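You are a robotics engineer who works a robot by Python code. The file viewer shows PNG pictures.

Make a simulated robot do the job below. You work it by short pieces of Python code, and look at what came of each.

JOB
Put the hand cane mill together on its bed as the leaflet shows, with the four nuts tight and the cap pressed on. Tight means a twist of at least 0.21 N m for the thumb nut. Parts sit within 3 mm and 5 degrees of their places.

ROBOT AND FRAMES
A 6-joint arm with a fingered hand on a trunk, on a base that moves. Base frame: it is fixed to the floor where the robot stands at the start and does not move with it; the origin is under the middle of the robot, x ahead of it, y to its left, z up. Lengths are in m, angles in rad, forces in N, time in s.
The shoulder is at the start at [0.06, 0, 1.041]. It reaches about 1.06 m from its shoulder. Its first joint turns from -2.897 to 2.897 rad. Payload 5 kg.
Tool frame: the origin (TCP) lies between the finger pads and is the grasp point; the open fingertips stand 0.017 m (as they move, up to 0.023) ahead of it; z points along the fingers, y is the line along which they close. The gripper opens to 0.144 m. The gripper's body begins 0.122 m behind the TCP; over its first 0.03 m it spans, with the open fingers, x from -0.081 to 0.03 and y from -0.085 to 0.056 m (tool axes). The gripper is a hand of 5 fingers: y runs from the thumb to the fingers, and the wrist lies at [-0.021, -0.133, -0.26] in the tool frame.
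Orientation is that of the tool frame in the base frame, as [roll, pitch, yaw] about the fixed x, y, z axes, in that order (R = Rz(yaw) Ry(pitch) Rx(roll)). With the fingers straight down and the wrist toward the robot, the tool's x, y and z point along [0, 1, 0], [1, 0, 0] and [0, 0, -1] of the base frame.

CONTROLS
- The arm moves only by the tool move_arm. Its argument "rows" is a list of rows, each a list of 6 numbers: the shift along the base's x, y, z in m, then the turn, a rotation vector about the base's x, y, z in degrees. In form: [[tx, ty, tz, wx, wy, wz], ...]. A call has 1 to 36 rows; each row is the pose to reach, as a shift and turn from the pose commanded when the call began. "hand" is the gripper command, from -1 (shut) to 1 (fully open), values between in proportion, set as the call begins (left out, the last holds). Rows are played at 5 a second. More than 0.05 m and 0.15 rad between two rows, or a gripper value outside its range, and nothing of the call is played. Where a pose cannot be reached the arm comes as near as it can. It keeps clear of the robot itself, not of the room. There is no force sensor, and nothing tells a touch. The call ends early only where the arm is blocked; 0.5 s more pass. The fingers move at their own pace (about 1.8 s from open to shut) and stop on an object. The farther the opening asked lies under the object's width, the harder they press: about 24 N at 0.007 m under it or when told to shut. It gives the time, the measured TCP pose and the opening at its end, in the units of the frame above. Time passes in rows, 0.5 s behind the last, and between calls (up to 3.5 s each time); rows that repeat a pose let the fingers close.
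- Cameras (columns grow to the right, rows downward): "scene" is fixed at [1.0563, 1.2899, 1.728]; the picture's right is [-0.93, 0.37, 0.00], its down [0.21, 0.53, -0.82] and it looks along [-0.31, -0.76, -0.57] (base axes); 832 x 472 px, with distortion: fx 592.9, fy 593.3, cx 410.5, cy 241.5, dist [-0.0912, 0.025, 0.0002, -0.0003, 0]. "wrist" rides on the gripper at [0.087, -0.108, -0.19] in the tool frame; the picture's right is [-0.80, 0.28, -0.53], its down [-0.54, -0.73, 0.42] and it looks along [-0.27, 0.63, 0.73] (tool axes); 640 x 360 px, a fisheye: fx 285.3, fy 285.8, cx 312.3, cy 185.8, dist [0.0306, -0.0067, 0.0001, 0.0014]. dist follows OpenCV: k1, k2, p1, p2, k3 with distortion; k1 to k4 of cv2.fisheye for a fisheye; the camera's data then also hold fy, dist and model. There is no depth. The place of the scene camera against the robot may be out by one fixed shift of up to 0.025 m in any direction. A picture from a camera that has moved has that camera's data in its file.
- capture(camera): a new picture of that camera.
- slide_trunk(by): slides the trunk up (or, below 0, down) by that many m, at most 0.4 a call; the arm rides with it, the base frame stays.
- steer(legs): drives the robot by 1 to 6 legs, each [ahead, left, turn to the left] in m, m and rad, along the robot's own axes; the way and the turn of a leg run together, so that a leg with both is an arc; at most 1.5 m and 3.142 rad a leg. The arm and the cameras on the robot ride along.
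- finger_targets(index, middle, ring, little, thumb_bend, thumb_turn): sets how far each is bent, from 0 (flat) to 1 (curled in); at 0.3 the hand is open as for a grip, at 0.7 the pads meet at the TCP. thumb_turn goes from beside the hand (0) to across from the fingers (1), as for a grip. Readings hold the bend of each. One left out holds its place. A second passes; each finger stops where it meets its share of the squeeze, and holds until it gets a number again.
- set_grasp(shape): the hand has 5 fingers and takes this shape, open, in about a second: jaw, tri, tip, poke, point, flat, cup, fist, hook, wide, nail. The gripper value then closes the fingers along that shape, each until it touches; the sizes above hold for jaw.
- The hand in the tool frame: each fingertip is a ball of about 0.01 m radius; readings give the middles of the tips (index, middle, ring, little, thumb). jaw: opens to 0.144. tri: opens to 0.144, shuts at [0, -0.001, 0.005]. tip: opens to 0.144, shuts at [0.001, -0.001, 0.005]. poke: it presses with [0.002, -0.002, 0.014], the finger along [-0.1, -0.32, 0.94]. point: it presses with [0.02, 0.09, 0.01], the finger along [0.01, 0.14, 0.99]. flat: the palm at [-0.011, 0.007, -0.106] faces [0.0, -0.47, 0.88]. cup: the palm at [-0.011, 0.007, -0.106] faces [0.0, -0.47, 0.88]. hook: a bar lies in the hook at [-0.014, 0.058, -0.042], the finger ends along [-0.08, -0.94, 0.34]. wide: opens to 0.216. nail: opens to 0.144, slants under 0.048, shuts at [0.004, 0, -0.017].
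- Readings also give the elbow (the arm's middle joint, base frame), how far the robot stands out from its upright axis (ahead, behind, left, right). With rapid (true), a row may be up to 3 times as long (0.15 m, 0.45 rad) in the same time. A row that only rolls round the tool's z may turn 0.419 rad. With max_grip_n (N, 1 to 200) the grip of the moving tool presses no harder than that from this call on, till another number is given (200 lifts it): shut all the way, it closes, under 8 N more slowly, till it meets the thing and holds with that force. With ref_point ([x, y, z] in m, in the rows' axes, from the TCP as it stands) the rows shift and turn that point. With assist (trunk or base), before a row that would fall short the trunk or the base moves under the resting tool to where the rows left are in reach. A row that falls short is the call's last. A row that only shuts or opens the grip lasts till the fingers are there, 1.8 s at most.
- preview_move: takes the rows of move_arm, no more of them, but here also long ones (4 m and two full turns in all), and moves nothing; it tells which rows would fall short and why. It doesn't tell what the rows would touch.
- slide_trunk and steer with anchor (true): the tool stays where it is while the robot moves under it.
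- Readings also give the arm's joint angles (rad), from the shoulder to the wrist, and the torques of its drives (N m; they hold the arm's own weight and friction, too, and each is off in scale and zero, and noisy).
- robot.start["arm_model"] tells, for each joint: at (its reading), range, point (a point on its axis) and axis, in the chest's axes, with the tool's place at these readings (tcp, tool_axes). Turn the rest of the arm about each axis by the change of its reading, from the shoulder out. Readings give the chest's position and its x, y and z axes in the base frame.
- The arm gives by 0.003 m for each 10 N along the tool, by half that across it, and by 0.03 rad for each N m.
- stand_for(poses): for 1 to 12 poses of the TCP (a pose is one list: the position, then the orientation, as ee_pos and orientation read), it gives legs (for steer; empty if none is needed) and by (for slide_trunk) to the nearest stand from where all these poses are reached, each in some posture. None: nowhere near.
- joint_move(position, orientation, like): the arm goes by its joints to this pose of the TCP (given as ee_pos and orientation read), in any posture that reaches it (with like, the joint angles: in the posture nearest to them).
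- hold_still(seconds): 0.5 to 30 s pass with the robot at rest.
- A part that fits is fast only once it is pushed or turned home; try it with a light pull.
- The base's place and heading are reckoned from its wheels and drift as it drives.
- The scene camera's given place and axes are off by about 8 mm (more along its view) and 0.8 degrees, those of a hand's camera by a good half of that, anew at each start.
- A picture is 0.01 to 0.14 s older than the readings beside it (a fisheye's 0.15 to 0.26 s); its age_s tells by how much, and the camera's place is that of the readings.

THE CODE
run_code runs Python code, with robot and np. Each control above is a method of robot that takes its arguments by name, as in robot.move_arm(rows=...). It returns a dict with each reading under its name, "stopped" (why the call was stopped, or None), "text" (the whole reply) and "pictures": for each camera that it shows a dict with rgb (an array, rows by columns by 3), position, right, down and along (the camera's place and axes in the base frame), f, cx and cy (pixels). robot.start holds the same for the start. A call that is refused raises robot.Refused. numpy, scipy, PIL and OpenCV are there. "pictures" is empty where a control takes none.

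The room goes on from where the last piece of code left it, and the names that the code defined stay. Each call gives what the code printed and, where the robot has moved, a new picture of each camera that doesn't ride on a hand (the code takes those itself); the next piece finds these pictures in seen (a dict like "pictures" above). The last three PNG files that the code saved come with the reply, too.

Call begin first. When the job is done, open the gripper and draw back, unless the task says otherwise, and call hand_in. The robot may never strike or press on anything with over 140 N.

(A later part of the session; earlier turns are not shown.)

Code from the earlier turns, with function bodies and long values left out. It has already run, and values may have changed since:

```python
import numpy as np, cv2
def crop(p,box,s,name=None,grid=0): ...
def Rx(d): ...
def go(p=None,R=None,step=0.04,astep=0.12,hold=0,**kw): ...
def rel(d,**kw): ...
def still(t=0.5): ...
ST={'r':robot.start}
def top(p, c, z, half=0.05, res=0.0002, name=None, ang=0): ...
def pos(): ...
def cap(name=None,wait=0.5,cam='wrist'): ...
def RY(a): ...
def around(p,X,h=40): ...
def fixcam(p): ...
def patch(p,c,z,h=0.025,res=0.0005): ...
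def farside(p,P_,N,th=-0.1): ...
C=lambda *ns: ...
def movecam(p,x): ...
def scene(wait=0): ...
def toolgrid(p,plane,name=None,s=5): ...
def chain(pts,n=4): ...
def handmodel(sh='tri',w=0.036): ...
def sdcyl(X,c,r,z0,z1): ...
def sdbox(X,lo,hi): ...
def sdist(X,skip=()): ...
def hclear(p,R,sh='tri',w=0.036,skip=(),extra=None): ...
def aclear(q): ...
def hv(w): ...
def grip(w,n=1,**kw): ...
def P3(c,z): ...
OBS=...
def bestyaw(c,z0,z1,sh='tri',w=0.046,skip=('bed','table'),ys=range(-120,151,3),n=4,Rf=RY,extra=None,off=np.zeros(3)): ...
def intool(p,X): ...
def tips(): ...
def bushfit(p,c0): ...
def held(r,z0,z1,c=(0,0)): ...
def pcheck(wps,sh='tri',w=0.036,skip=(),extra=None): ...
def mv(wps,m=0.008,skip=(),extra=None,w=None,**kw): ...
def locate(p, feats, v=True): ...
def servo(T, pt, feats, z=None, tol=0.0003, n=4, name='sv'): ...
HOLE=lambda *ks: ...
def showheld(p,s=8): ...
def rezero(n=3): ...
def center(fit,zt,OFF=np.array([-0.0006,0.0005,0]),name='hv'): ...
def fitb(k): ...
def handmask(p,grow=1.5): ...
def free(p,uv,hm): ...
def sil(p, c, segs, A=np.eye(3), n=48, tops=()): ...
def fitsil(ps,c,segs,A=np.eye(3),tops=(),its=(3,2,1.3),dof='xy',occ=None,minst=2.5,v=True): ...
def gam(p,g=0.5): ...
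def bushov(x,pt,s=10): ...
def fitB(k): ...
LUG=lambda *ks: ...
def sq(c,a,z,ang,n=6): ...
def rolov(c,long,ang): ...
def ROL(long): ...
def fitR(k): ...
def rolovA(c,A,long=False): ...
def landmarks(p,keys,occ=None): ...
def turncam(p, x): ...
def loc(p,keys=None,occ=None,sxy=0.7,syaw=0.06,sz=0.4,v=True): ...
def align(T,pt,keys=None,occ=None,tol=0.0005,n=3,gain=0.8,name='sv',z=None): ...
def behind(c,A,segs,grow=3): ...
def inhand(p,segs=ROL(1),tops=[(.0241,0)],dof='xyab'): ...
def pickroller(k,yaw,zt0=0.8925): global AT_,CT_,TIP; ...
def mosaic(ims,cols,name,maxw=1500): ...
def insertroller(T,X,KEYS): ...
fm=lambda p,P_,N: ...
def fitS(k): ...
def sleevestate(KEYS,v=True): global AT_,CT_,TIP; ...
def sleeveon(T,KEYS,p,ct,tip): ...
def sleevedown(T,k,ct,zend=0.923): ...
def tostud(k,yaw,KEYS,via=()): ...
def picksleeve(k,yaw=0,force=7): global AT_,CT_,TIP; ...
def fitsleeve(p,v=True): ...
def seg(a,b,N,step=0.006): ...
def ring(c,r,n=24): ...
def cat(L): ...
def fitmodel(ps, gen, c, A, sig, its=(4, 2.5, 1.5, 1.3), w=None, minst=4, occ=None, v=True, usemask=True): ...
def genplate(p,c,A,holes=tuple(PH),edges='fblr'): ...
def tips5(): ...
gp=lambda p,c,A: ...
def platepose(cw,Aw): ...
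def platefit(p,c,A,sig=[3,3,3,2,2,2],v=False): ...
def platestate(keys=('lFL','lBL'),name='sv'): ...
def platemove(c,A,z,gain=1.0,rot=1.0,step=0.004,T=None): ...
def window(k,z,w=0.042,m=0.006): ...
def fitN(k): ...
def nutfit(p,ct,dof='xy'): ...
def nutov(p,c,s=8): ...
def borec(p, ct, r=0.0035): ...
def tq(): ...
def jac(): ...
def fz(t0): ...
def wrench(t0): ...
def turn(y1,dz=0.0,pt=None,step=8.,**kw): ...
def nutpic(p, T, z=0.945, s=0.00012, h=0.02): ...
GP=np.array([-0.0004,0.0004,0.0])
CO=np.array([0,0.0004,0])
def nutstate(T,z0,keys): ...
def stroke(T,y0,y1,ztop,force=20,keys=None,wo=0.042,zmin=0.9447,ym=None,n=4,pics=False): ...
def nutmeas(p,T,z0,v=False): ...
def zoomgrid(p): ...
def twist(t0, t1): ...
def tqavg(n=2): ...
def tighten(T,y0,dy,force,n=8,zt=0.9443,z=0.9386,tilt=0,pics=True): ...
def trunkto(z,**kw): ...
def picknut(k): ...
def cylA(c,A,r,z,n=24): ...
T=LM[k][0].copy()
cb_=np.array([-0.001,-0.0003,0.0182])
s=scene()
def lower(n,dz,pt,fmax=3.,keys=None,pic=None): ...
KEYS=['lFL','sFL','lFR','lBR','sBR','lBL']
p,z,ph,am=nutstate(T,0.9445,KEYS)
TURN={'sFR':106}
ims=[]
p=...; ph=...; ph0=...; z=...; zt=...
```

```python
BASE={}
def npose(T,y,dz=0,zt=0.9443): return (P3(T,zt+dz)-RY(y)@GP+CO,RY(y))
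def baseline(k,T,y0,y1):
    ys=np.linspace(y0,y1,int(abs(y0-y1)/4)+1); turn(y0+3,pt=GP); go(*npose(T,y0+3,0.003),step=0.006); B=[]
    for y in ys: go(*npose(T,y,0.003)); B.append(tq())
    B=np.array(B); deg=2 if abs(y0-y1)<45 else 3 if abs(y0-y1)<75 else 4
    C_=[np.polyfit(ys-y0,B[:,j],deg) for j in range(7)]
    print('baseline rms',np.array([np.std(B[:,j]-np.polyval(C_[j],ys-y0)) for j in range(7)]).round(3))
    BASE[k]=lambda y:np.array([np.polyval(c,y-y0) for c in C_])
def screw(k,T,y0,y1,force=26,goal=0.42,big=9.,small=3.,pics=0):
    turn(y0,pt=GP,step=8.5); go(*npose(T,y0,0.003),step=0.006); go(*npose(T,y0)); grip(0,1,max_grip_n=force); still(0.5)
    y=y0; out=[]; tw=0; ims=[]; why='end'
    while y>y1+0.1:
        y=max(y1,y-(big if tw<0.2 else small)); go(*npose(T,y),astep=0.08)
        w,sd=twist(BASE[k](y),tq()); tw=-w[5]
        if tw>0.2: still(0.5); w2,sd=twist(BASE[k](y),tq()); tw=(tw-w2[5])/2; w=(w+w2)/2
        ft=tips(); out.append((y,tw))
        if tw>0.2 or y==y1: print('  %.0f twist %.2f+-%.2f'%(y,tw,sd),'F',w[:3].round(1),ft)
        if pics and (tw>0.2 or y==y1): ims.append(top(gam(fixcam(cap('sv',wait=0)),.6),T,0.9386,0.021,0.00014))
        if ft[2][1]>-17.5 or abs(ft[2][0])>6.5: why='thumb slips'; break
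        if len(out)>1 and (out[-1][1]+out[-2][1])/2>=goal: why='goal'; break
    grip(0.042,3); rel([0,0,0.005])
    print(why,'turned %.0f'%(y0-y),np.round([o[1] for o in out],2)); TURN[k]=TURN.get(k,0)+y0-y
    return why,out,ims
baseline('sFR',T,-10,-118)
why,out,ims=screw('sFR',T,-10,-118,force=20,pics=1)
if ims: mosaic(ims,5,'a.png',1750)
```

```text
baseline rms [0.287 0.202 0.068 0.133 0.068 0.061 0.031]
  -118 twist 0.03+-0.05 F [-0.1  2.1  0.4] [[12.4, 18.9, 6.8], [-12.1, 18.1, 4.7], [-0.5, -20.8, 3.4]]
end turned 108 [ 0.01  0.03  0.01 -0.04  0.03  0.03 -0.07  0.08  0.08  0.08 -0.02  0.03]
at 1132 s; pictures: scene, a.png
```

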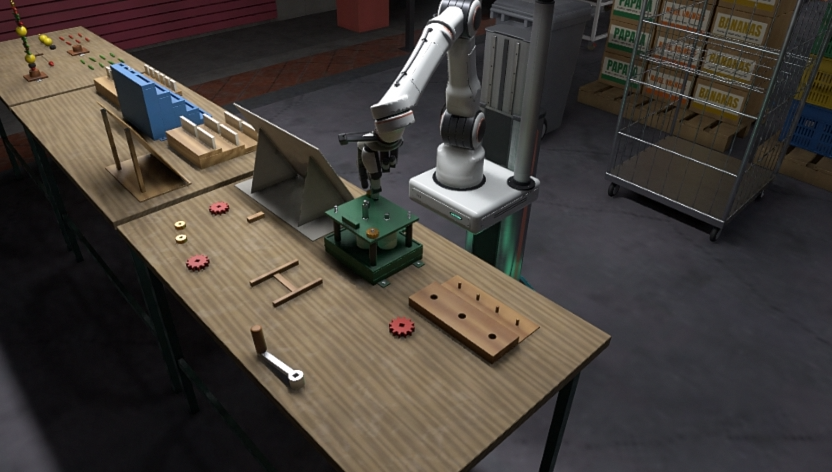

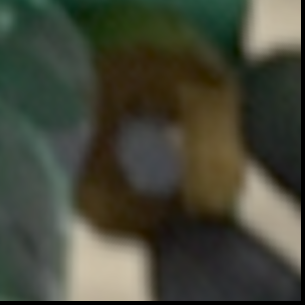

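```python
for i in range(4):
    why,out,ims=screw('sFR',T,-10,-118,force=22,pics=1)
    if why!='end' or out[-1][1]>0.2: break
if ims: mosaic(ims,5,'a.png',1750)
print(TURN)
```

```text
thumb slips turned 90 [ 0.15  0.09  0.13  0.09  0.1   0.11  0.14  0.17  0.18 -0.02]
{'sFR': 1492.0}
at 1148 s; pictures: scene
```

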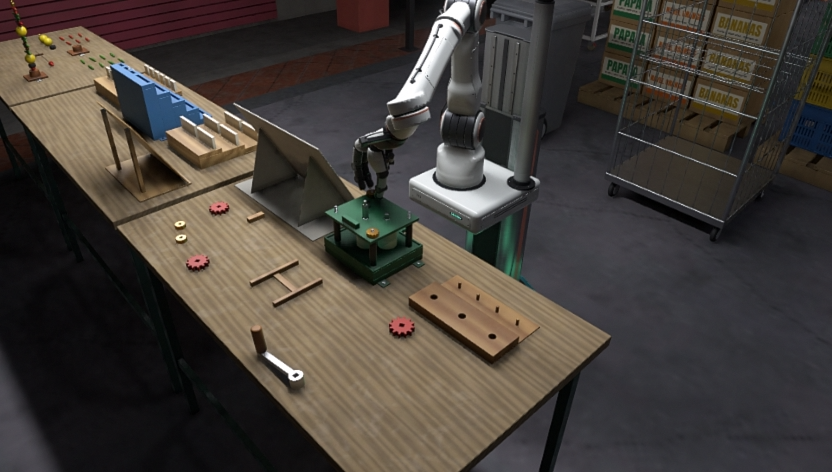

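```python
NP=dict(tilt=-3,zt=0.9435)
def npose(T,y,dz=0):
    R=RY(y)@Rx(NP['tilt']); g=GP+[0,0,0.005]
    return (P3(T,NP['zt']-0.005+dz)-R@g+CO,R)
def baseline(k,T,y0,y1,st=4):
    ys=np.linspace(y0,y1,int(abs(y0-y1)/st)+1); turn(y0+3,pt=GP); go(*npose(T,y0+3,0.003),step=0.006); B=[]
    for y in ys: go(*npose(T,y,0.003)); B.append(tq())
    B=np.array(B); deg=2 if abs(y0-y1)<45 else 3 if abs(y0-y1)<75 else 4
    C_=[np.polyfit(ys-y0,B[:,j],deg) for j in range(7)]
    print('baseline rms',np.array([np.std(B[:,j]-np.polyval(C_[j],ys-y0)) for j in range(7)]).round(3))
    BASE[k]=lambda y:np.array([np.polyval(c,y-y0) for c in C_])
turn(-20,pt=GP); p,z,ph,am=nutstate(T,0.9386,KEYS); print(z,ph,am); im0=top(gam(p,.6),T,0.9386,0.021,0.00014)
baseline('sFR',T,-9,-36,3)
why,out,ims=screw('sFR',T,-9,-36,force=26,big=3.,pics=1)
mosaic([im0]+ims,5,'a.png',1750)
```

```text
0.9388713377859783 8.88838105619517 0.2368601723375382
baseline rms [0.22  0.14  0.063 0.142 0.053 0.065 0.031]
  -15 twist 0.21+-0.06 F [-0.8 -3.4 -1.1] [[13.2, 16.7, 5.8], [-12.1, 20.1, 5.5], [-2.0, -21.3, 4.0]]
  -18 twist 0.24+-0.06 F [-1.  -3.8 -0.3] [[13.2, 16.7, 5.8], [-12.1, 20.1, 5.5], [-2.3, -21.1, 2.1]]
  -21 twist 0.27+-0.06 F [-2.1 -4.6 -0.1] [[13.9, 17.5, 5.3], [-12.1, 20.1, 5.5], [-1.1, -21.1, 3.2]]
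  -24 twist 0.28+-0.06 F [-1.2 -3.1 -0.9] [[12.4, 17.0, 4.8], [-12.5, 20.0, 4.9], [-1.1, -21.1, 3.2]]
  -27 twist 0.26+-0.06 F [-1.6 -4.5  1.6] [[12.7, 17.9, 6.9], [-12.5, 20.0, 4.9], [0.5, -20.7, 2.5]]
  -30 twist 0.27+-0.06 F [-1.7 -3.5 -0.4] [[12.3, 17.4, 5.9], [-12.5, 20.0, 4.9], [-0.1, -21.3, 4.0]]
  -33 twist 0.25+-0.06 F [-1.3 -4.6 -0.2] [[12.3, 17.4, 5.9], [-12.5, 20.0, 4.9], [-0.1, -21.2, 3.9]]
  -36 twist 0.26+-0.06 F [-3.8 -4.5 -0.1] [[12.3, 17.4, 5.9], [-12.5, 20.0, 4.9], [0.2, -20.8, 3.6]]
end turned 27 [0.2  0.21 0.24 0.27 0.28 0.26 0.27 0.25 0.26]
at 1175 s; pictures: scene, a.png
```

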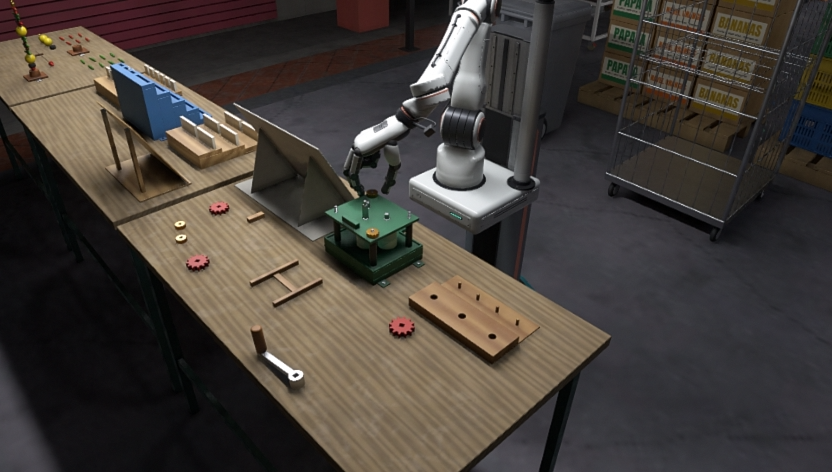

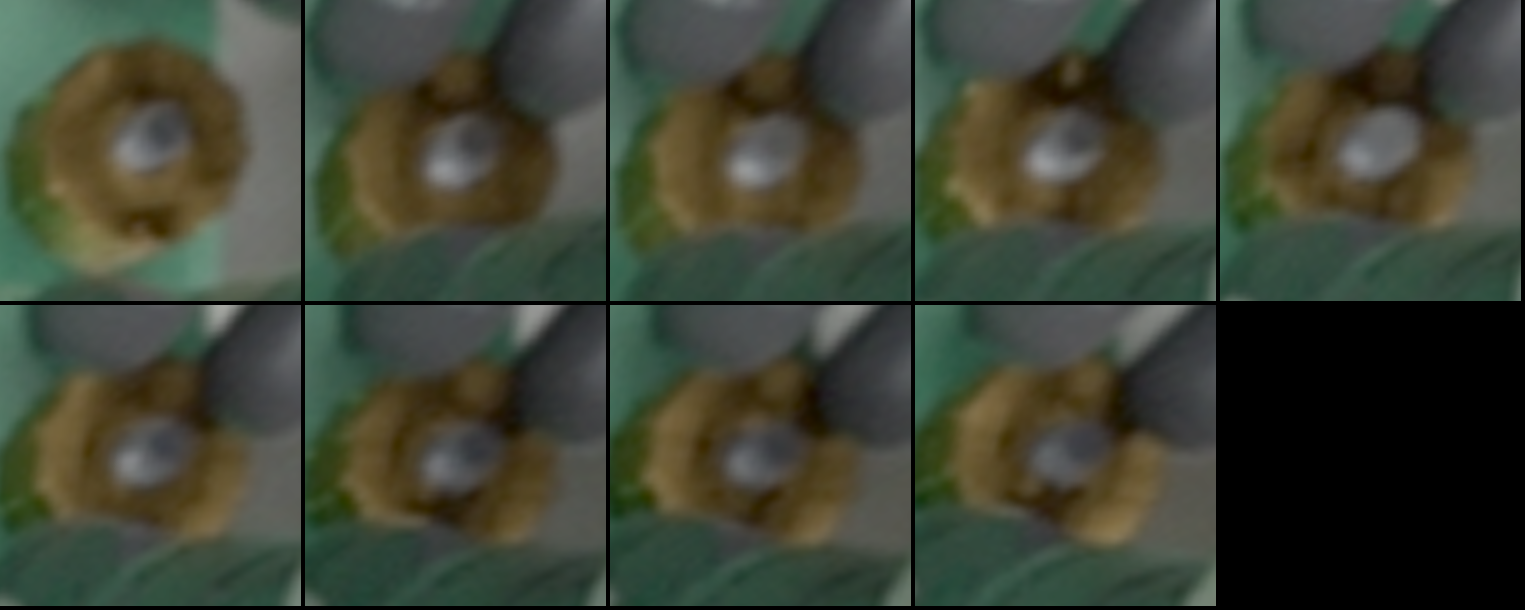

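```python
def phase(T,keys,y):
    turn(y,pt=GP); p,z,ph,am=nutstate(T,0.9386,keys); print('   top %.4f phase %.1f (%.2f)'%(z,ph,am)); return ph,top(gam(p,.6),T,0.9386,0.021,0.00014)
I=[]
ph,im=phase(T,KEYS,-20); I.append(im)
for i in range(2):
    why,out,ims=screw('sFR',T,-9,-36,force=26,big=3.)
    ph,im=phase(T,KEYS,-20); I.append(im)
    if why!='end': break
mosaic(I,5,'a.png',1750); print(TURN)
```

```text
top 0.9386 phase 6.0 (0.15)
thumb slips turned 9 [0.11 0.07 0.06]
   top 0.9391 phase 7.5 (0.20)
{'sFR': 1528.0}
at 1186 s; pictures: scene, a.png
```

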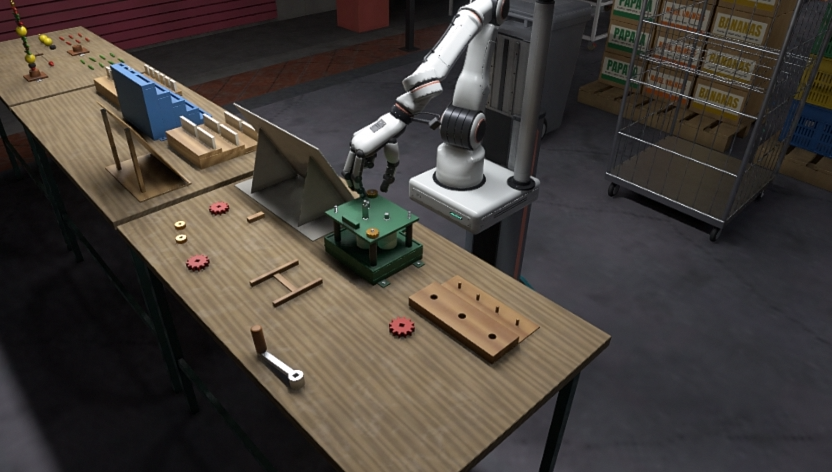

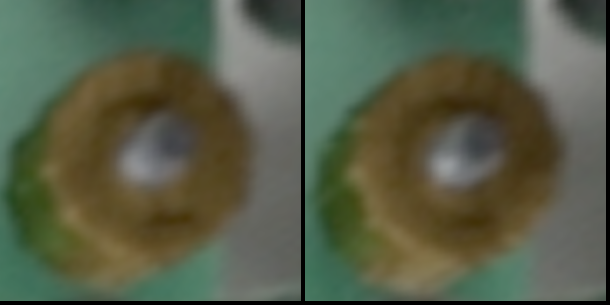

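```python
def probe(T,y,tilt,w=0.032,z0=0.9455,n=12,dz=0.0006):
    NP.update(tilt=tilt,zt=z0); go(*npose(T,y,0.003),step=0.006); grip(w,2); go(*npose(T,y,0.001)); go(*npose(T,y)); t0=tqavg(3); out=[]
    for i in range(1,n+1):
        go(*npose(T,y,-dz*i)); f=fz(t0); out.append((round(z0-dz*i,4),round(float(pos()[2]),4),round(f,1)))
        if f>3.5: break
    print(y,tilt,out,tips(),wrench(t0).round(2))
    im=[crop(gam(fixcam(cap('sv')),.6),(262,200,352,290),5),crop(gam(scene(),.6),around(s,P3(T,.938),18),12.5)]
    go(*npose(T,y,0.003)); return im
I=probe(T,-10,-6)+probe(T,-30,-6); mosaic(I,4,'a.png',1800)
```

```text
-10 -6 [(0.9449, 0.9445, 0.2), (0.9443, 0.9445, -0.0), (0.9437, 0.9443, -0.2), (0.9431, 0.9444, -0.0), (0.9425, 0.9429, 0.6), (0.9419, 0.9429, 0.2), (0.9413, 0.9403, 0.7), (0.9407, 0.9403, 0.2), (0.9401, 0.9416, 2.8), (0.9395, 0.9416, 3.6)] [[12.4, 25.8, 5.6], [-11.4, 26.9, 5.7], [0.3, -26.7, 5.3]] [ 0.26 -2.41  3.18  0.36 -0.11  0.22]
-30 -6 [(0.9449, 0.9418, -0.4), (0.9443, 0.9419, -0.1), (0.9437, 0.9418, -0.0), (0.9431, 0.9418, 0.3), (0.9425, 0.9416, -0.0), (0.9419, 0.9422, 2.0), (0.9413, 0.9419, 2.4), (0.9407, 0.9419, 2.6), (0.9401, 0.9418, 4.6)] [[12.4, 25.8, 5.6], [-11.6, 26.5, 5.4], [0.0, -26.9, 5.1]] [ 0.18  1.58  5.87 -0.38  0.33 -0.36]
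at 1203 s; pictures: scene, a.png
```

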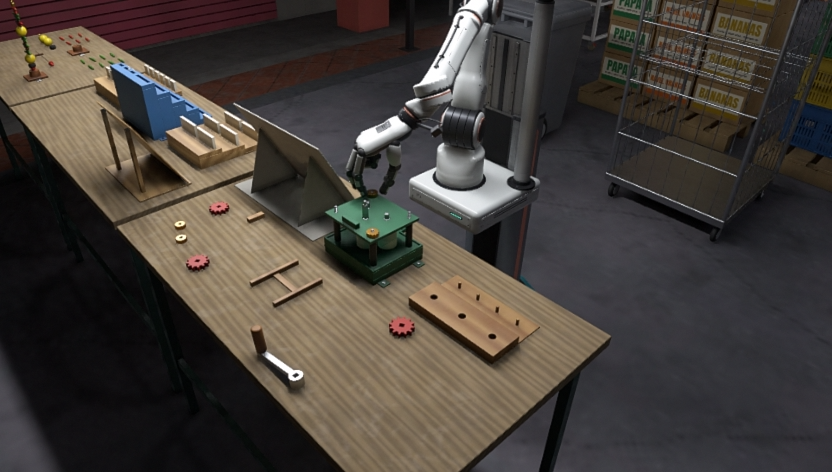

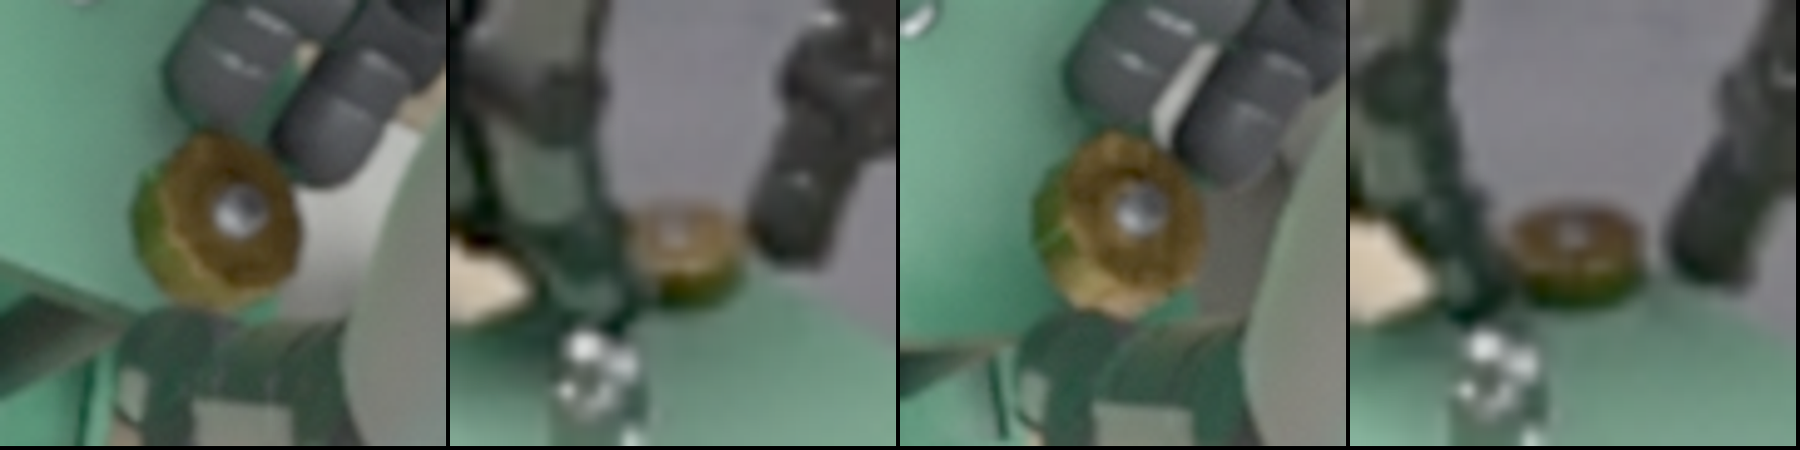

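```python
NP.update(tilt=-6,zt=0.9421); grip(0.042,2)
baseline('sFR',T,-8,-32,3)
why,out,ims=screw('sFR',T,-8,-32,force=30,big=3.,pics=1)
ph,im=phase(T,KEYS,-20)
mosaic(ims+[im],5,'a.png',1750)
```

```text
baseline rms [0.219 0.042 0.052 0.178 0.056 0.039 0.023]
thumb slips turned 3 [-0.06]
   top 0.9382 phase 11.8 (0.10)
at 1219 s; pictures: scene, a.png
```

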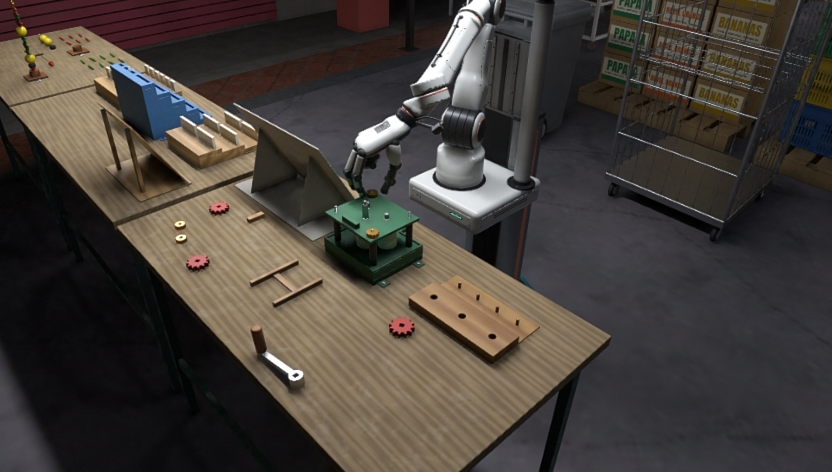

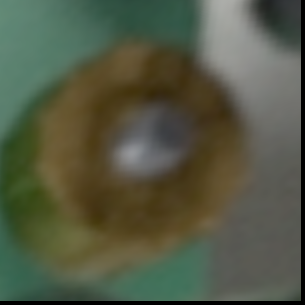

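```python
go(*npose(T,-20,0.003),step=0.006); go(*npose(T,-20)); t0=tqavg(); I=[]; J=[]
for f in (6,12,18,24):
    grip(0,1,max_grip_n=f); still(1.0)
    print(f,ST['r']['width'],tips(),twist(t0,tq())[0].round(2),ST['r'].get('finger bends'))
    I.append(crop(gam(fixcam(cap('sv')),.6),(262,200,352,290),4.9)); J.append(crop(gam(scene(),.6),around(s,P3(T,.945),20),11))
print([k for k in ST['r']]); print(ST['r']['text'])
grip(0.042,3)
mosaic(I+J,4,'a.png',1800)
```

```text
6 0.0134 [[11.6, 15.5, 4.7], [-13.7, 16.3, 7.2], [-0.5, -16.3, 4.2]] [  2.82   1.89 -10.52   0.05   0.06  -0.07] None
12 0.0131 [[12.3, 12.9, 4.2], [-13.7, 16.1, 5.9], [-0.3, -15.5, 3.2]] [  1.98   2.45 -13.29   0.04  -0.02   0.02] None
18 0.0137 [[12.0, 14.3, 4.5], [-13.3, 15.8, 5.9], [-1.0, -16.4, 4.3]] [-2.32  2.44 -8.28 -0.   -0.08  0.13] None
24 0.0112 [[12.0, 12.7, 4.8], [-11.8, 15.6, 7.7], [-1.1, -16.2, 4.3]] [  2.44   2.52 -14.14   0.04  -0.05  -0.01] None
['stopped', 'text', 'time', 'ee_pos', 'orientation', 'width', 'shape', 'bend', 'fingertips', 'joint angles', 'joint torques', 'elbow', 'trunk travel left (down, up)', 'robot x, y, heading', 'stands out', 'chest position', 'chest axes', 'pictures']
time: 1229.8
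ee_pos: [0.6244, 0.0019, 0.948]
orientation: [3.025, -0.005, 1.514]
width: 0.0112
shape: tri
bend: [0.7, 0.66, 1.0, 1.0, 0.67, 1.0]
fingertips: [[0.012, 0.0127, 0.0048], [-0.0118, 0.0156, 0.0077], [-0.0363, -0.0073, -0.0893], [-0.0509, -0.0089, -0.0956], [-0.0011, -0.0162, 0.0043]]
joint angles: [-0.367, -0.49, 0.0, 2.491, -1.049, 0.857, 1.094]
joint torques: [-0.46, -2.03, 0.14, -11.93, -0.01, -0.89, 0.12]
elbow: [0.1746, -0.2753, 1.325]
trunk travel left (down, up): [-0.402, 0.188]
robot x, y, heading: [0.2157, -0.2096, 0.374]
stands out: [0.517, 0.319, 0.319, 0.319]
chest position: [0.2161, -0.2087, 0.9941]
chest axes: [[0.9296, 0.3687, 0.0007], [-0.3687, 0.9296, -0.0002], [-0.0007, 0.0, 1.0]]
at 1232 s; pictures: scene, a.png
```

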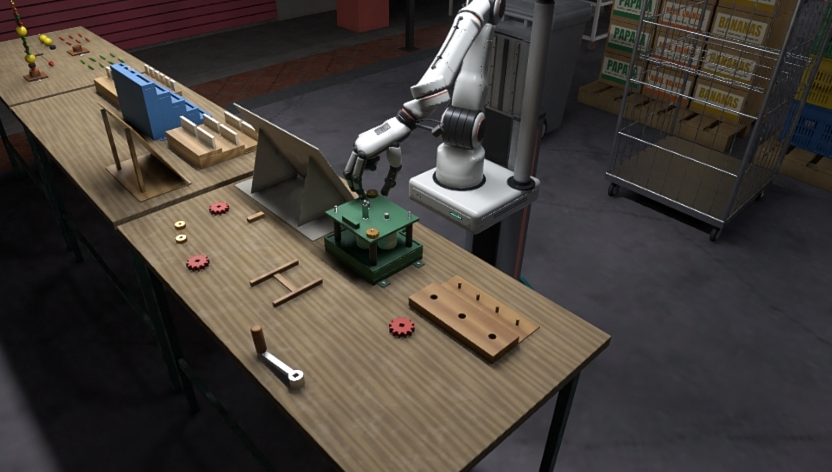

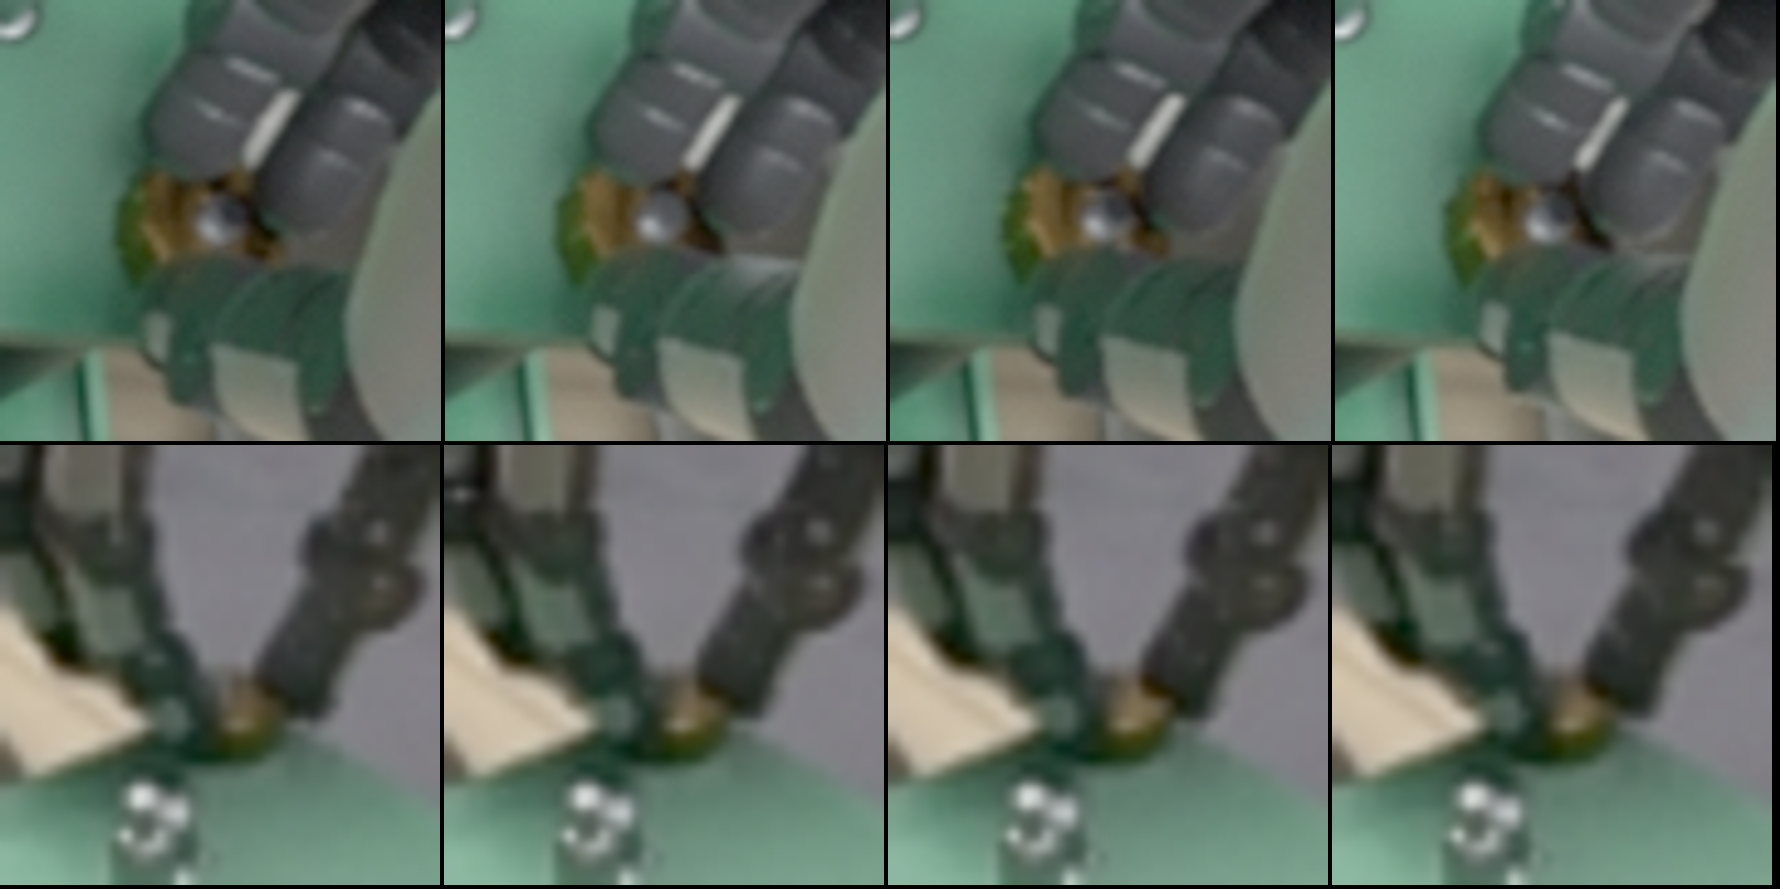

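```python
def closetest(y,ws,force=30):
    grip(0.042,2); go(*npose(T,y,0.003),step=0.006); go(*npose(T,y)); t0=tqavg(); I=[]; J=[]
    print('start z %.4f'%pos()[2])
    for w in ws:
        grip(w,2,max_grip_n=force); still(0.5); p=loc(fixcam(cap('sv')),KEYS,v=False,sz=1.5)
        print(w,ST['r']['width'],tips(),'z %.4f %.4f'%(pos()[2],p['tp'][2]),twist(t0,tq())[0].round(2)[[0,1,2,5]])
        I.append(crop(gam(p,.6),(262,200,352,290),3.9)); J.append(crop(gam(scene(),.6),around(s,P3(T,.945),20),8.8))
    grip(0.042,3); mosaic(I+J,len(ws),'a.png',1800)
closetest(-20,(0.031,0.027,0.023,0.0195,0.016))
```

```text
start z 0.9413
0.031 0.0286 [[12.0, 25.1, 5.8], [-12.3, 24.8, 5.4], [0.2, -27.2, 5.0]] z 0.9417 0.9418 [-0.11  0.08 -3.12  0.06]
0.027 0.0263 [[13.5, 23.9, 6.1], [-12.4, 22.8, 6.2], [0.4, -26.1, 4.5]] z 0.9420 0.9408 [ 0.27 -0.65 -3.95  0.1 ]
0.023 0.0235 [[12.5, 22.7, 6.4], [-12.4, 21.8, 6.1], [0.7, -23.1, 4.3]] z 0.9420 0.9437 [-0.   -0.67 -6.35  0.09]
0.0195 0.0184 [[13.2, 18.7, 6.1], [-12.5, 19.1, 4.4], [0.4, -20.1, 4.9]] z 0.9440 0.9426 [ 0.92 -0.16 -8.2   0.08]
0.016 0.0146 [[13.4, 18.0, 6.1], [-13.0, 17.7, 5.1], [-1.3, -18.8, 4.2]] z 0.9448 0.9456 [  0.22   0.39 -12.48   0.09]
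at 1250 s; pictures: scene, a.png
```

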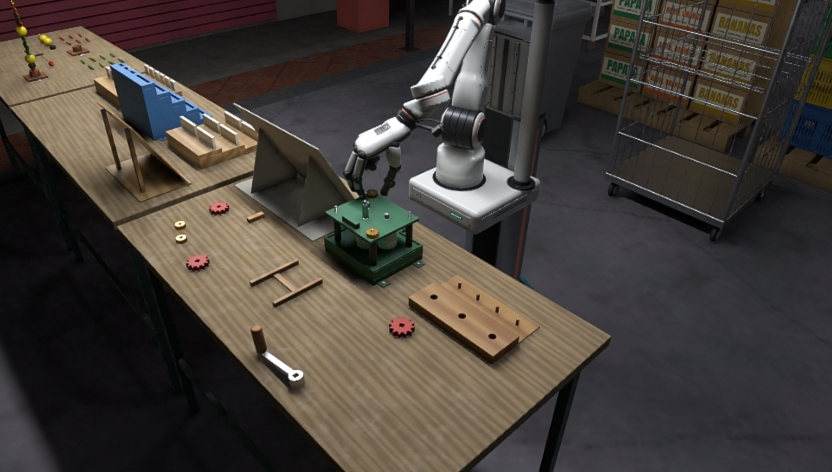

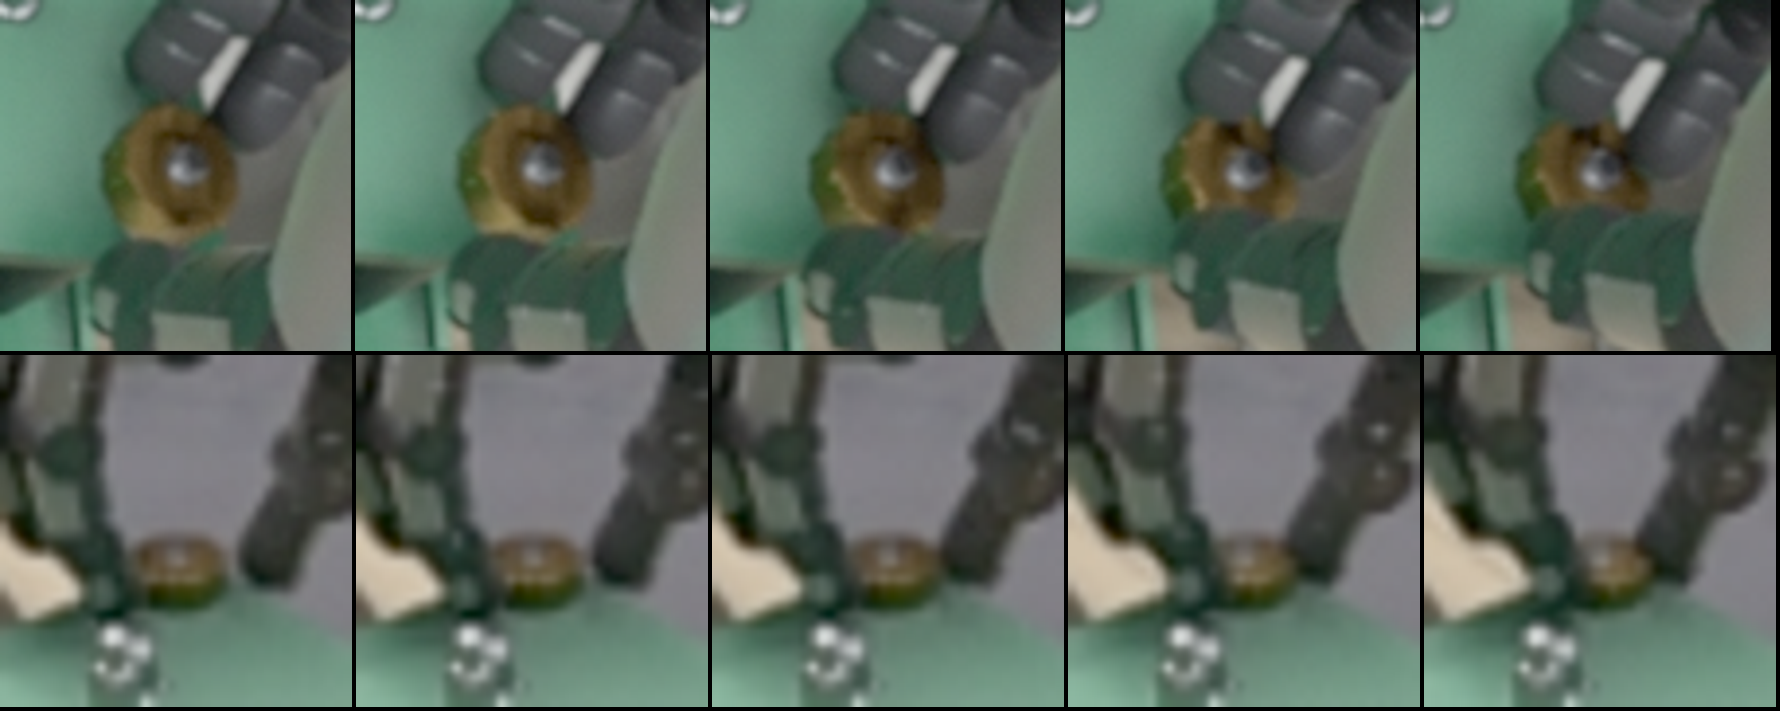

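```python
def phase(T,keys,ys,z0=0.9386):
    Z=0; I=[]; out=[]
    for y in ys:
        go(P3(T,0.951),RY(y),astep=0.14); p,z,ph,am=nutstate(T,z0,keys); Z+=am*np.exp(1j*np.radians(ph*12)); out.append((round(float(z),4),round(float(ph),1),round(float(am),2)))
        I.append(top(gam(p,.6),T,z0,0.019,0.00013))
    ph=np.degrees(np.angle(Z))/12%30; print('   phase %.1f'%ph,out); return ph,I
def screw(k,T,y0,y1,force=26,goal=0.42,big=9.,small=3.,pre=0.0025,v=True):
    turn(y0,pt=GP,step=8.5); go(*npose(T,y0,0.003),step=0.006); go(*npose(T,y0)); grip(0,1,max_grip_n=force); go(*npose(T,y0,-pre))
    y=y0; out=[]; tw=0; why='end'
    while y>y1+0.1:
        y=max(y1,y-(big if tw<0.15 else small)); go(*npose(T,y,-pre),astep=0.08)
        w,sd=twist(BASE[k](y),tq()); tw=-w[5]
        if tw>0.15: still(0.5); w2,sd=twist(BASE[k](y),tq()); tw=(tw-w2[5])/2; w=(w+w2)/2
        ft=tips(); out.append((y,tw))
        if v and (tw>0.15 or y==y1): print('  %.0f twist %.2f'%(y,tw),'F',w[:3].round(1),'z %.4f'%pos()[2],ft)
        if ft[2][1]>-17.5 or abs(ft[2][0])>6.5: why='thumb slips'; break
        if len(out)>1 and (out[-1][1]+out[-2][1])/2>=goal: why='goal'; break
    grip(0.042,1); go(*npose(T,y),hold=1); rel([0,0,0.005])
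    print(why,'turned %.0f'%(y0-y),np.round([o[1] for o in out],2)); TURN[k]=TURN.get(k,0)+y0-y
    return why,out
NP.update(tilt=-1,zt=0.9443)
ph0,I0=phase(T,KEYS,(-20,-45,-60,-75))
baseline('sFR',T,-40,-64,3)
why,out=screw('sFR',T,-40,-58,force=26,big=3.)
ph1,I1=phase(T,KEYS,(-75,-60,-45,-20))
mosaic(I0+I1[::-1],4,'a.png',1750)
```

```text
(stud top not fitted)
   (stud top not fitted)
   phase 29.5 [(0.9385, 2.2, 0.12), (0.9392, 0.3, 0.21), (0.9399, 28.3, 0.25), (0.941, 28.8, 0.23)]
baseline rms [0.098 0.299 0.066 0.226 0.055 0.041 0.028]
thumb slips turned 3 [0.02]
   (stud top not fitted)
   phase 2.8 [(0.9418, 29.0, 0.24), (0.9415, 21.4, 0.23), (0.9392, 4.8, 0.36), (0.9381, 11.9, 0.2)]
at 1277 s; pictures: scene, a.png
```

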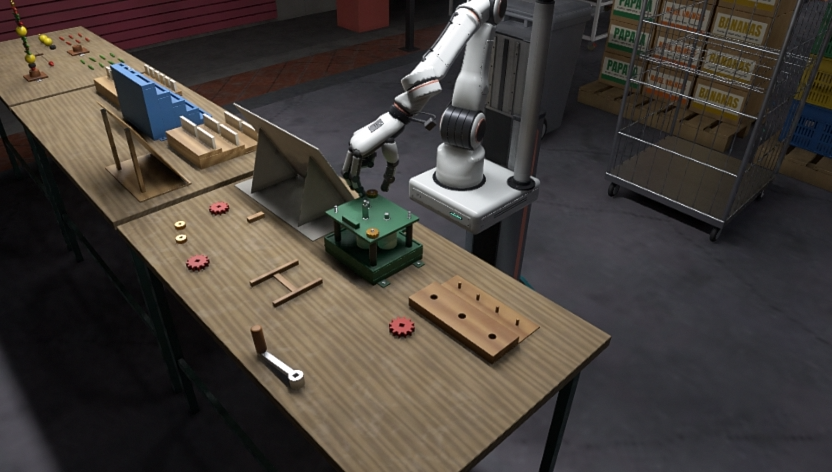

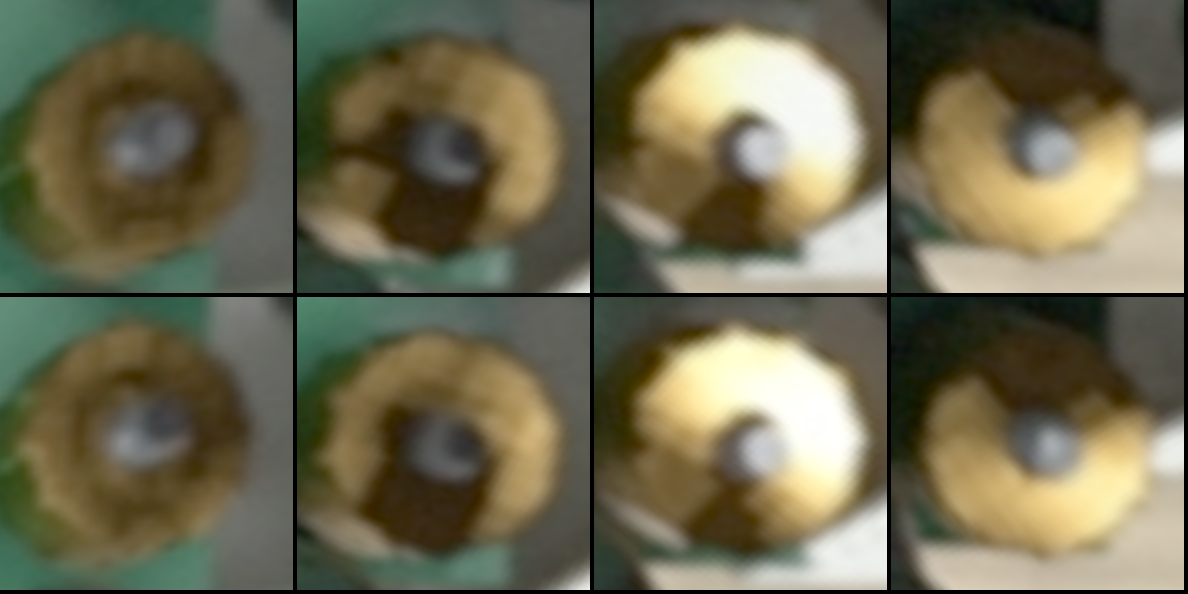

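```python
def staged(T,y,stages=((8,0.0008),(14,0.002),(20,0.003),(26,0.0035)),v=True):
    turn(y,pt=GP,step=8.5); go(*npose(T,y,0.003),step=0.006); go(*npose(T,y)); t0=tqavg()
    if v: print('start z %.4f'%pos()[2])
    for f,pre in stages:
        grip(0,1,max_grip_n=f); a=(pos()[2],fz(t0)); go(*npose(T,y,-pre))
        if v: print(' ',f,ST['r']['width'],tips(),'z %.4f fz %.1f -> z %.4f fz %.1f'%(a+(pos()[2],fz(t0))))
        if tips()[2][1]>-18: return False
    return True
NP.update(tilt=-1,zt=0.9441)
ok=staged(T,-40); print(ok)
mosaic([crop(gam(fixcam(cap('sv')),.6),(262,200,352,290),6),crop(gam(scene(),.6),around(s,P3(T,.945),20),13.5)],2,'a.png')
```

```text
start z 0.9438
  8 0.0115 [[13.5, 14.9, 6.2], [-12.4, 17.1, 6.4], [1.3, -18.2, 3.5]] z 0.9452 fz 7.5 -> z 0.9452 fz 7.7
  14 0.0121 [[13.2, 14.1, 6.5], [-12.4, 17.1, 6.4], [1.3, -18.2, 3.5]] z 0.9449 fz 7.7 -> z 0.9448 fz 11.1
  20 0.011 [[13.2, 14.1, 6.5], [-12.1, 16.4, 6.3], [1.4, -17.6, 3.6]] z 0.9451 fz 11.5 -> z 0.9451 fz 12.7
False
at 1284 s; pictures: scene, a.png
```

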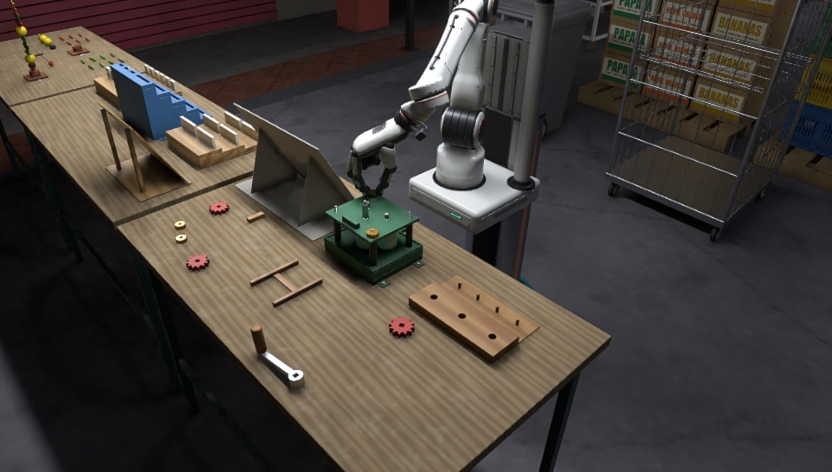

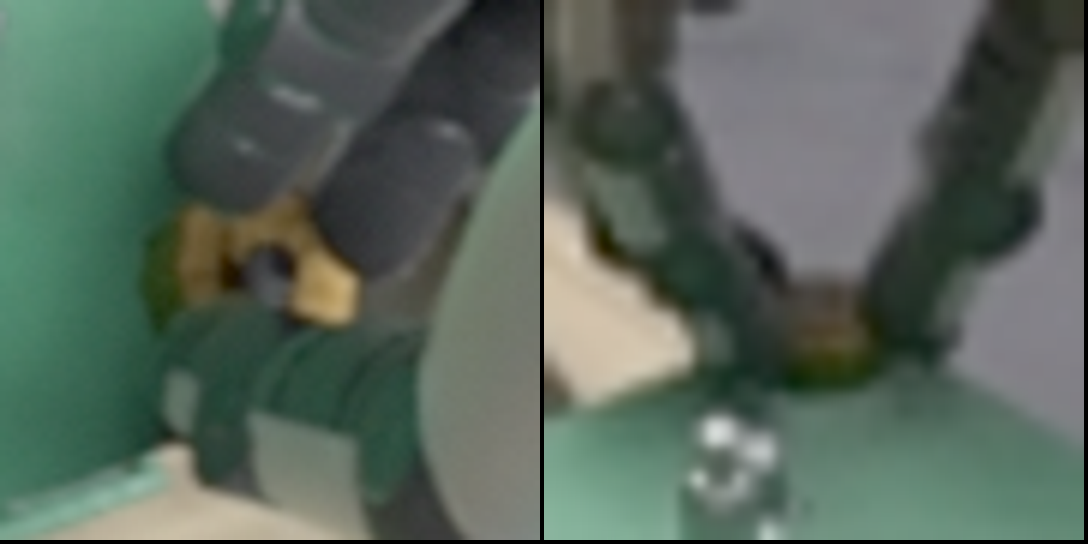

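```python
grip(0.042,2); go(*npose(T,-40,0.003)); grip(0.034,2)
NP.update(tilt=0,zt=0.9447)
for sgn in (1,-1):
    p0,R=npose(T,-40); go(p0+[0,0,0.001],R); go(p0,R); go(p0+sgn*R[:,1]*0.001,R); t0=tqavg(3); print('side',sgn,tips())
    for d in np.arange(2,13.1,1.5):
        go(p0+sgn*R[:,1]*d*1e-3,R); w=twist(t0,tq())[0]; X=R.T@(pos()-p0)*1e3
        print('  cmd %.1f'%d,'at',X.round(1),'F tool',(R.T@w[:3]).round(1),tips())
        if np.linalg.norm(w[:3])>14: break
    go(p0,R)
go(*npose(T,-40,0.003))
```

```text
side 1 [[11.8, 26.0, 5.6], [-11.4, 27.0, 5.5], [-0.2, -28.2, 4.9]]
  cmd 2.0 at [-0.6  0.6  1.3] F tool [-0.6 -0.1  0.3] [[11.8, 26.0, 5.6], [-11.4, 27.0, 5.5], [-0.2, -28.2, 4.9]]
  cmd 3.5 at [-1.9  0.5  2. ] F tool [ 0.2 -0.   0.9] [[11.8, 26.0, 5.6], [-11.4, 27.0, 5.5], [-0.2, -28.2, 4.9]]
  cmd 5.0 at [-1.7  2.3  1.7] F tool [-0.2  0.3  0.7] [[11.8, 26.0, 5.6], [-11.4, 27.0, 5.5], [-1.0, -28.5, 4.9]]
  cmd 6.5 at [-1.   3.3  0.6] F tool [0.8 1.2 1.1] [[11.8, 26.0, 5.6], [-11.4, 27.0, 5.5], [-1.0, -28.5, 4.9]]
  cmd 8.0 at [-1.5  5.2  0.8] F tool [0.9 1.5 0.6] [[11.8, 26.0, 5.6], [-11.4, 27.0, 5.5], [-0.5, -30.0, 4.7]]
  cmd 9.5 at [-2.7  6.6  1.9] F tool [0.9 2.2 1. ] [[11.8, 26.0, 5.6], [-11.4, 27.0, 5.5], [-1.1, -30.9, 5.1]]
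  cmd 11.0 at [-1.3  7.2  0.9] F tool [0.9 2.7 0.3] [[11.8, 26.0, 5.6], [-11.4, 27.0, 5.5], [-0.5, -32.5, 5.1]]
  cmd 12.5 at [-1.5  9.   0.9] F tool [0.3 6.6 1.4] [[11.6, 23.9, 4.5], [-11.8, 22.8, 4.0], [-0.2, -27.3, 3.7]]
side -1 [[13.1, 26.9, 5.4], [-11.7, 27.2, 4.9], [-0.5, -29.3, 4.1]]
  cmd 2.0 at [-1.2 -4.4  0.9] F tool [-0.  -0.  -0.1] [[13.1, 26.9, 5.4], [-11.7, 27.2, 4.9], [-0.5, -29.3, 4.1]]
  cmd 3.5 at [-1.8 -5.4  0.1] F tool [-0.6  0.2  0.9] [[13.1, 26.9, 5.4], [-11.7, 27.2, 4.9], [-0.5, -29.3, 4.1]]
  cmd 5.0 at [-1.7 -6.9  1.2] F tool [ 0.4 -0.5  1.3] [[13.1, 26.9, 5.4], [-11.7, 27.2, 4.9], [-0.5, -29.3, 4.1]]
  cmd 6.5 at [-2.  -7.9  2. ] F tool [-0.7 -2.1  1.2] [[11.8, 28.1, 4.5], [-11.7, 27.2, 4.9], [-0.5, -29.3, 4.1]]
  cmd 8.0 at [-1.8 -8.1 -0.3] F tool [ 0.1 -0.1  1.3] [[11.8, 28.1, 4.5], [-11.7, 27.2, 4.9], [-0.5, -29.3, 4.1]]
  cmd 9.5 at [ -2.7 -10.6   0.3] F tool [-0.1 -1.   3.4] [[12.8, 28.4, 6.1], [-11.7, 27.2, 4.9], [-0.5, -29.3, 4.1]]
  cmd 11.0 at [ -1.5 -12.    0.9] F tool [-0.6 -2.4  1. ] [[12.8, 28.4, 6.1], [-12.1, 29.1, 6.2], [-0.5, -29.3, 4.1]]
  cmd 12.5 at [ -1.2 -14.    0. ] F tool [-0.8 -5.8  2.3] [[12.7, 28.3, 5.5], [-13.0, 28.9, 5.5], [-0.5, -29.3, 4.1]]
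at 1303 s; pictures: scene
```

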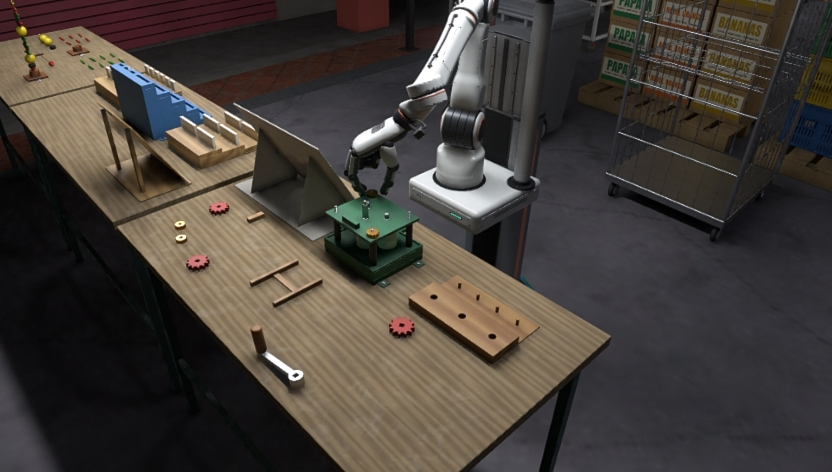

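```python
def feel(y,sgn,ds,zt=0.9452,w=0.034):
    NP.update(tilt=0,zt=zt); grip(0.042,1); turn(y,pt=GP); go(*npose(T,y,0.003)); grip(w,2)
    p0,R=npose(T,y); go(p0,R); go(p0+sgn*R[:,1]*0.001,R); t0=tqavg(3); I=[]; J=[]
    for d in ds:
        go(p0+sgn*R[:,1]*d*1e-3,R); p=loc(fixcam(cap('sv')),KEYS+['sBL'],v=False,sxy=1.5); wr=twist(t0,tq())[0]; X=R.T@(p['tp']-P3(T,zt))*1e3; ft=np.array(tips())
        print('  cmd %.1f'%d,'at',X.round(1),'F tool',(R.T@wr[:3]).round(1),'radial',np.hypot(*(ft[:,:2]+X[:2]).T).round(1),ft.tolist())
        I.append(top(gam(p,.6),T,0.9386,0.03,0.0002,ang=y)); J.append(crop(gam(scene(),.6),around(s,P3(T,.942),15),10))
        if np.linalg.norm(wr[:3])>14: break
    go(p0,R); go(*npose(T,y,0.003)); return I,J
I,J=feel(-70,1,(3,6,8,10,12,13.5))
mosaic(I+J,len(I),'a.png',1800)
```

```text
cmd 3.0 at [-1.4  0.9  0.4] F tool [ 0.1 -0.2 -0.4] radial [29.3 31.3 28.1] [[12.2, 26.3, 4.6], [-12.3, 27.2, 7.3], [-0.4, -29.0, 3.4]]
  cmd 6.0 at [-1.4  3.8  0.2] F tool [-0.4  0.7 -0.1] radial [32.  33.8 25.3] [[12.2, 26.3, 4.6], [-12.3, 27.2, 7.3], [-0.4, -29.0, 3.4]]
  cmd 8.0 at [-1.7  5.9  0.3] F tool [-0.5  0.7  1.5] radial [33.8 35.9 23.2] [[12.2, 26.3, 4.6], [-12.3, 27.2, 7.3], [-0.4, -29.0, 3.4]]
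  cmd 10.0 at [-1.1  7.5  0.5] F tool [-0.1  1.8  1.4] radial [35.6 37.2 21.3] [[12.2, 26.3, 4.6], [-12.3, 27.2, 7.3], [0.7, -28.8, 5.0]]
  cmd 12.0 at [-1.2  8.8  0.2] F tool [-0.4  3.2  0.2] radial [36.7 38.4 21.6] [[12.2, 26.3, 4.6], [-12.3, 27.2, 7.3], [-0.1, -30.3, 5.4]]
  cmd 13.5 at [-1.4 10.   0.1] F tool [-1.   5.4 -0.3] radial [37.9 39.7 20.2] [[12.2, 26.3, 4.6], [-12.3, 27.2, 7.3], [0.4, -30.2, 4.1]]
at 1316 s; pictures: scene, a.png
```

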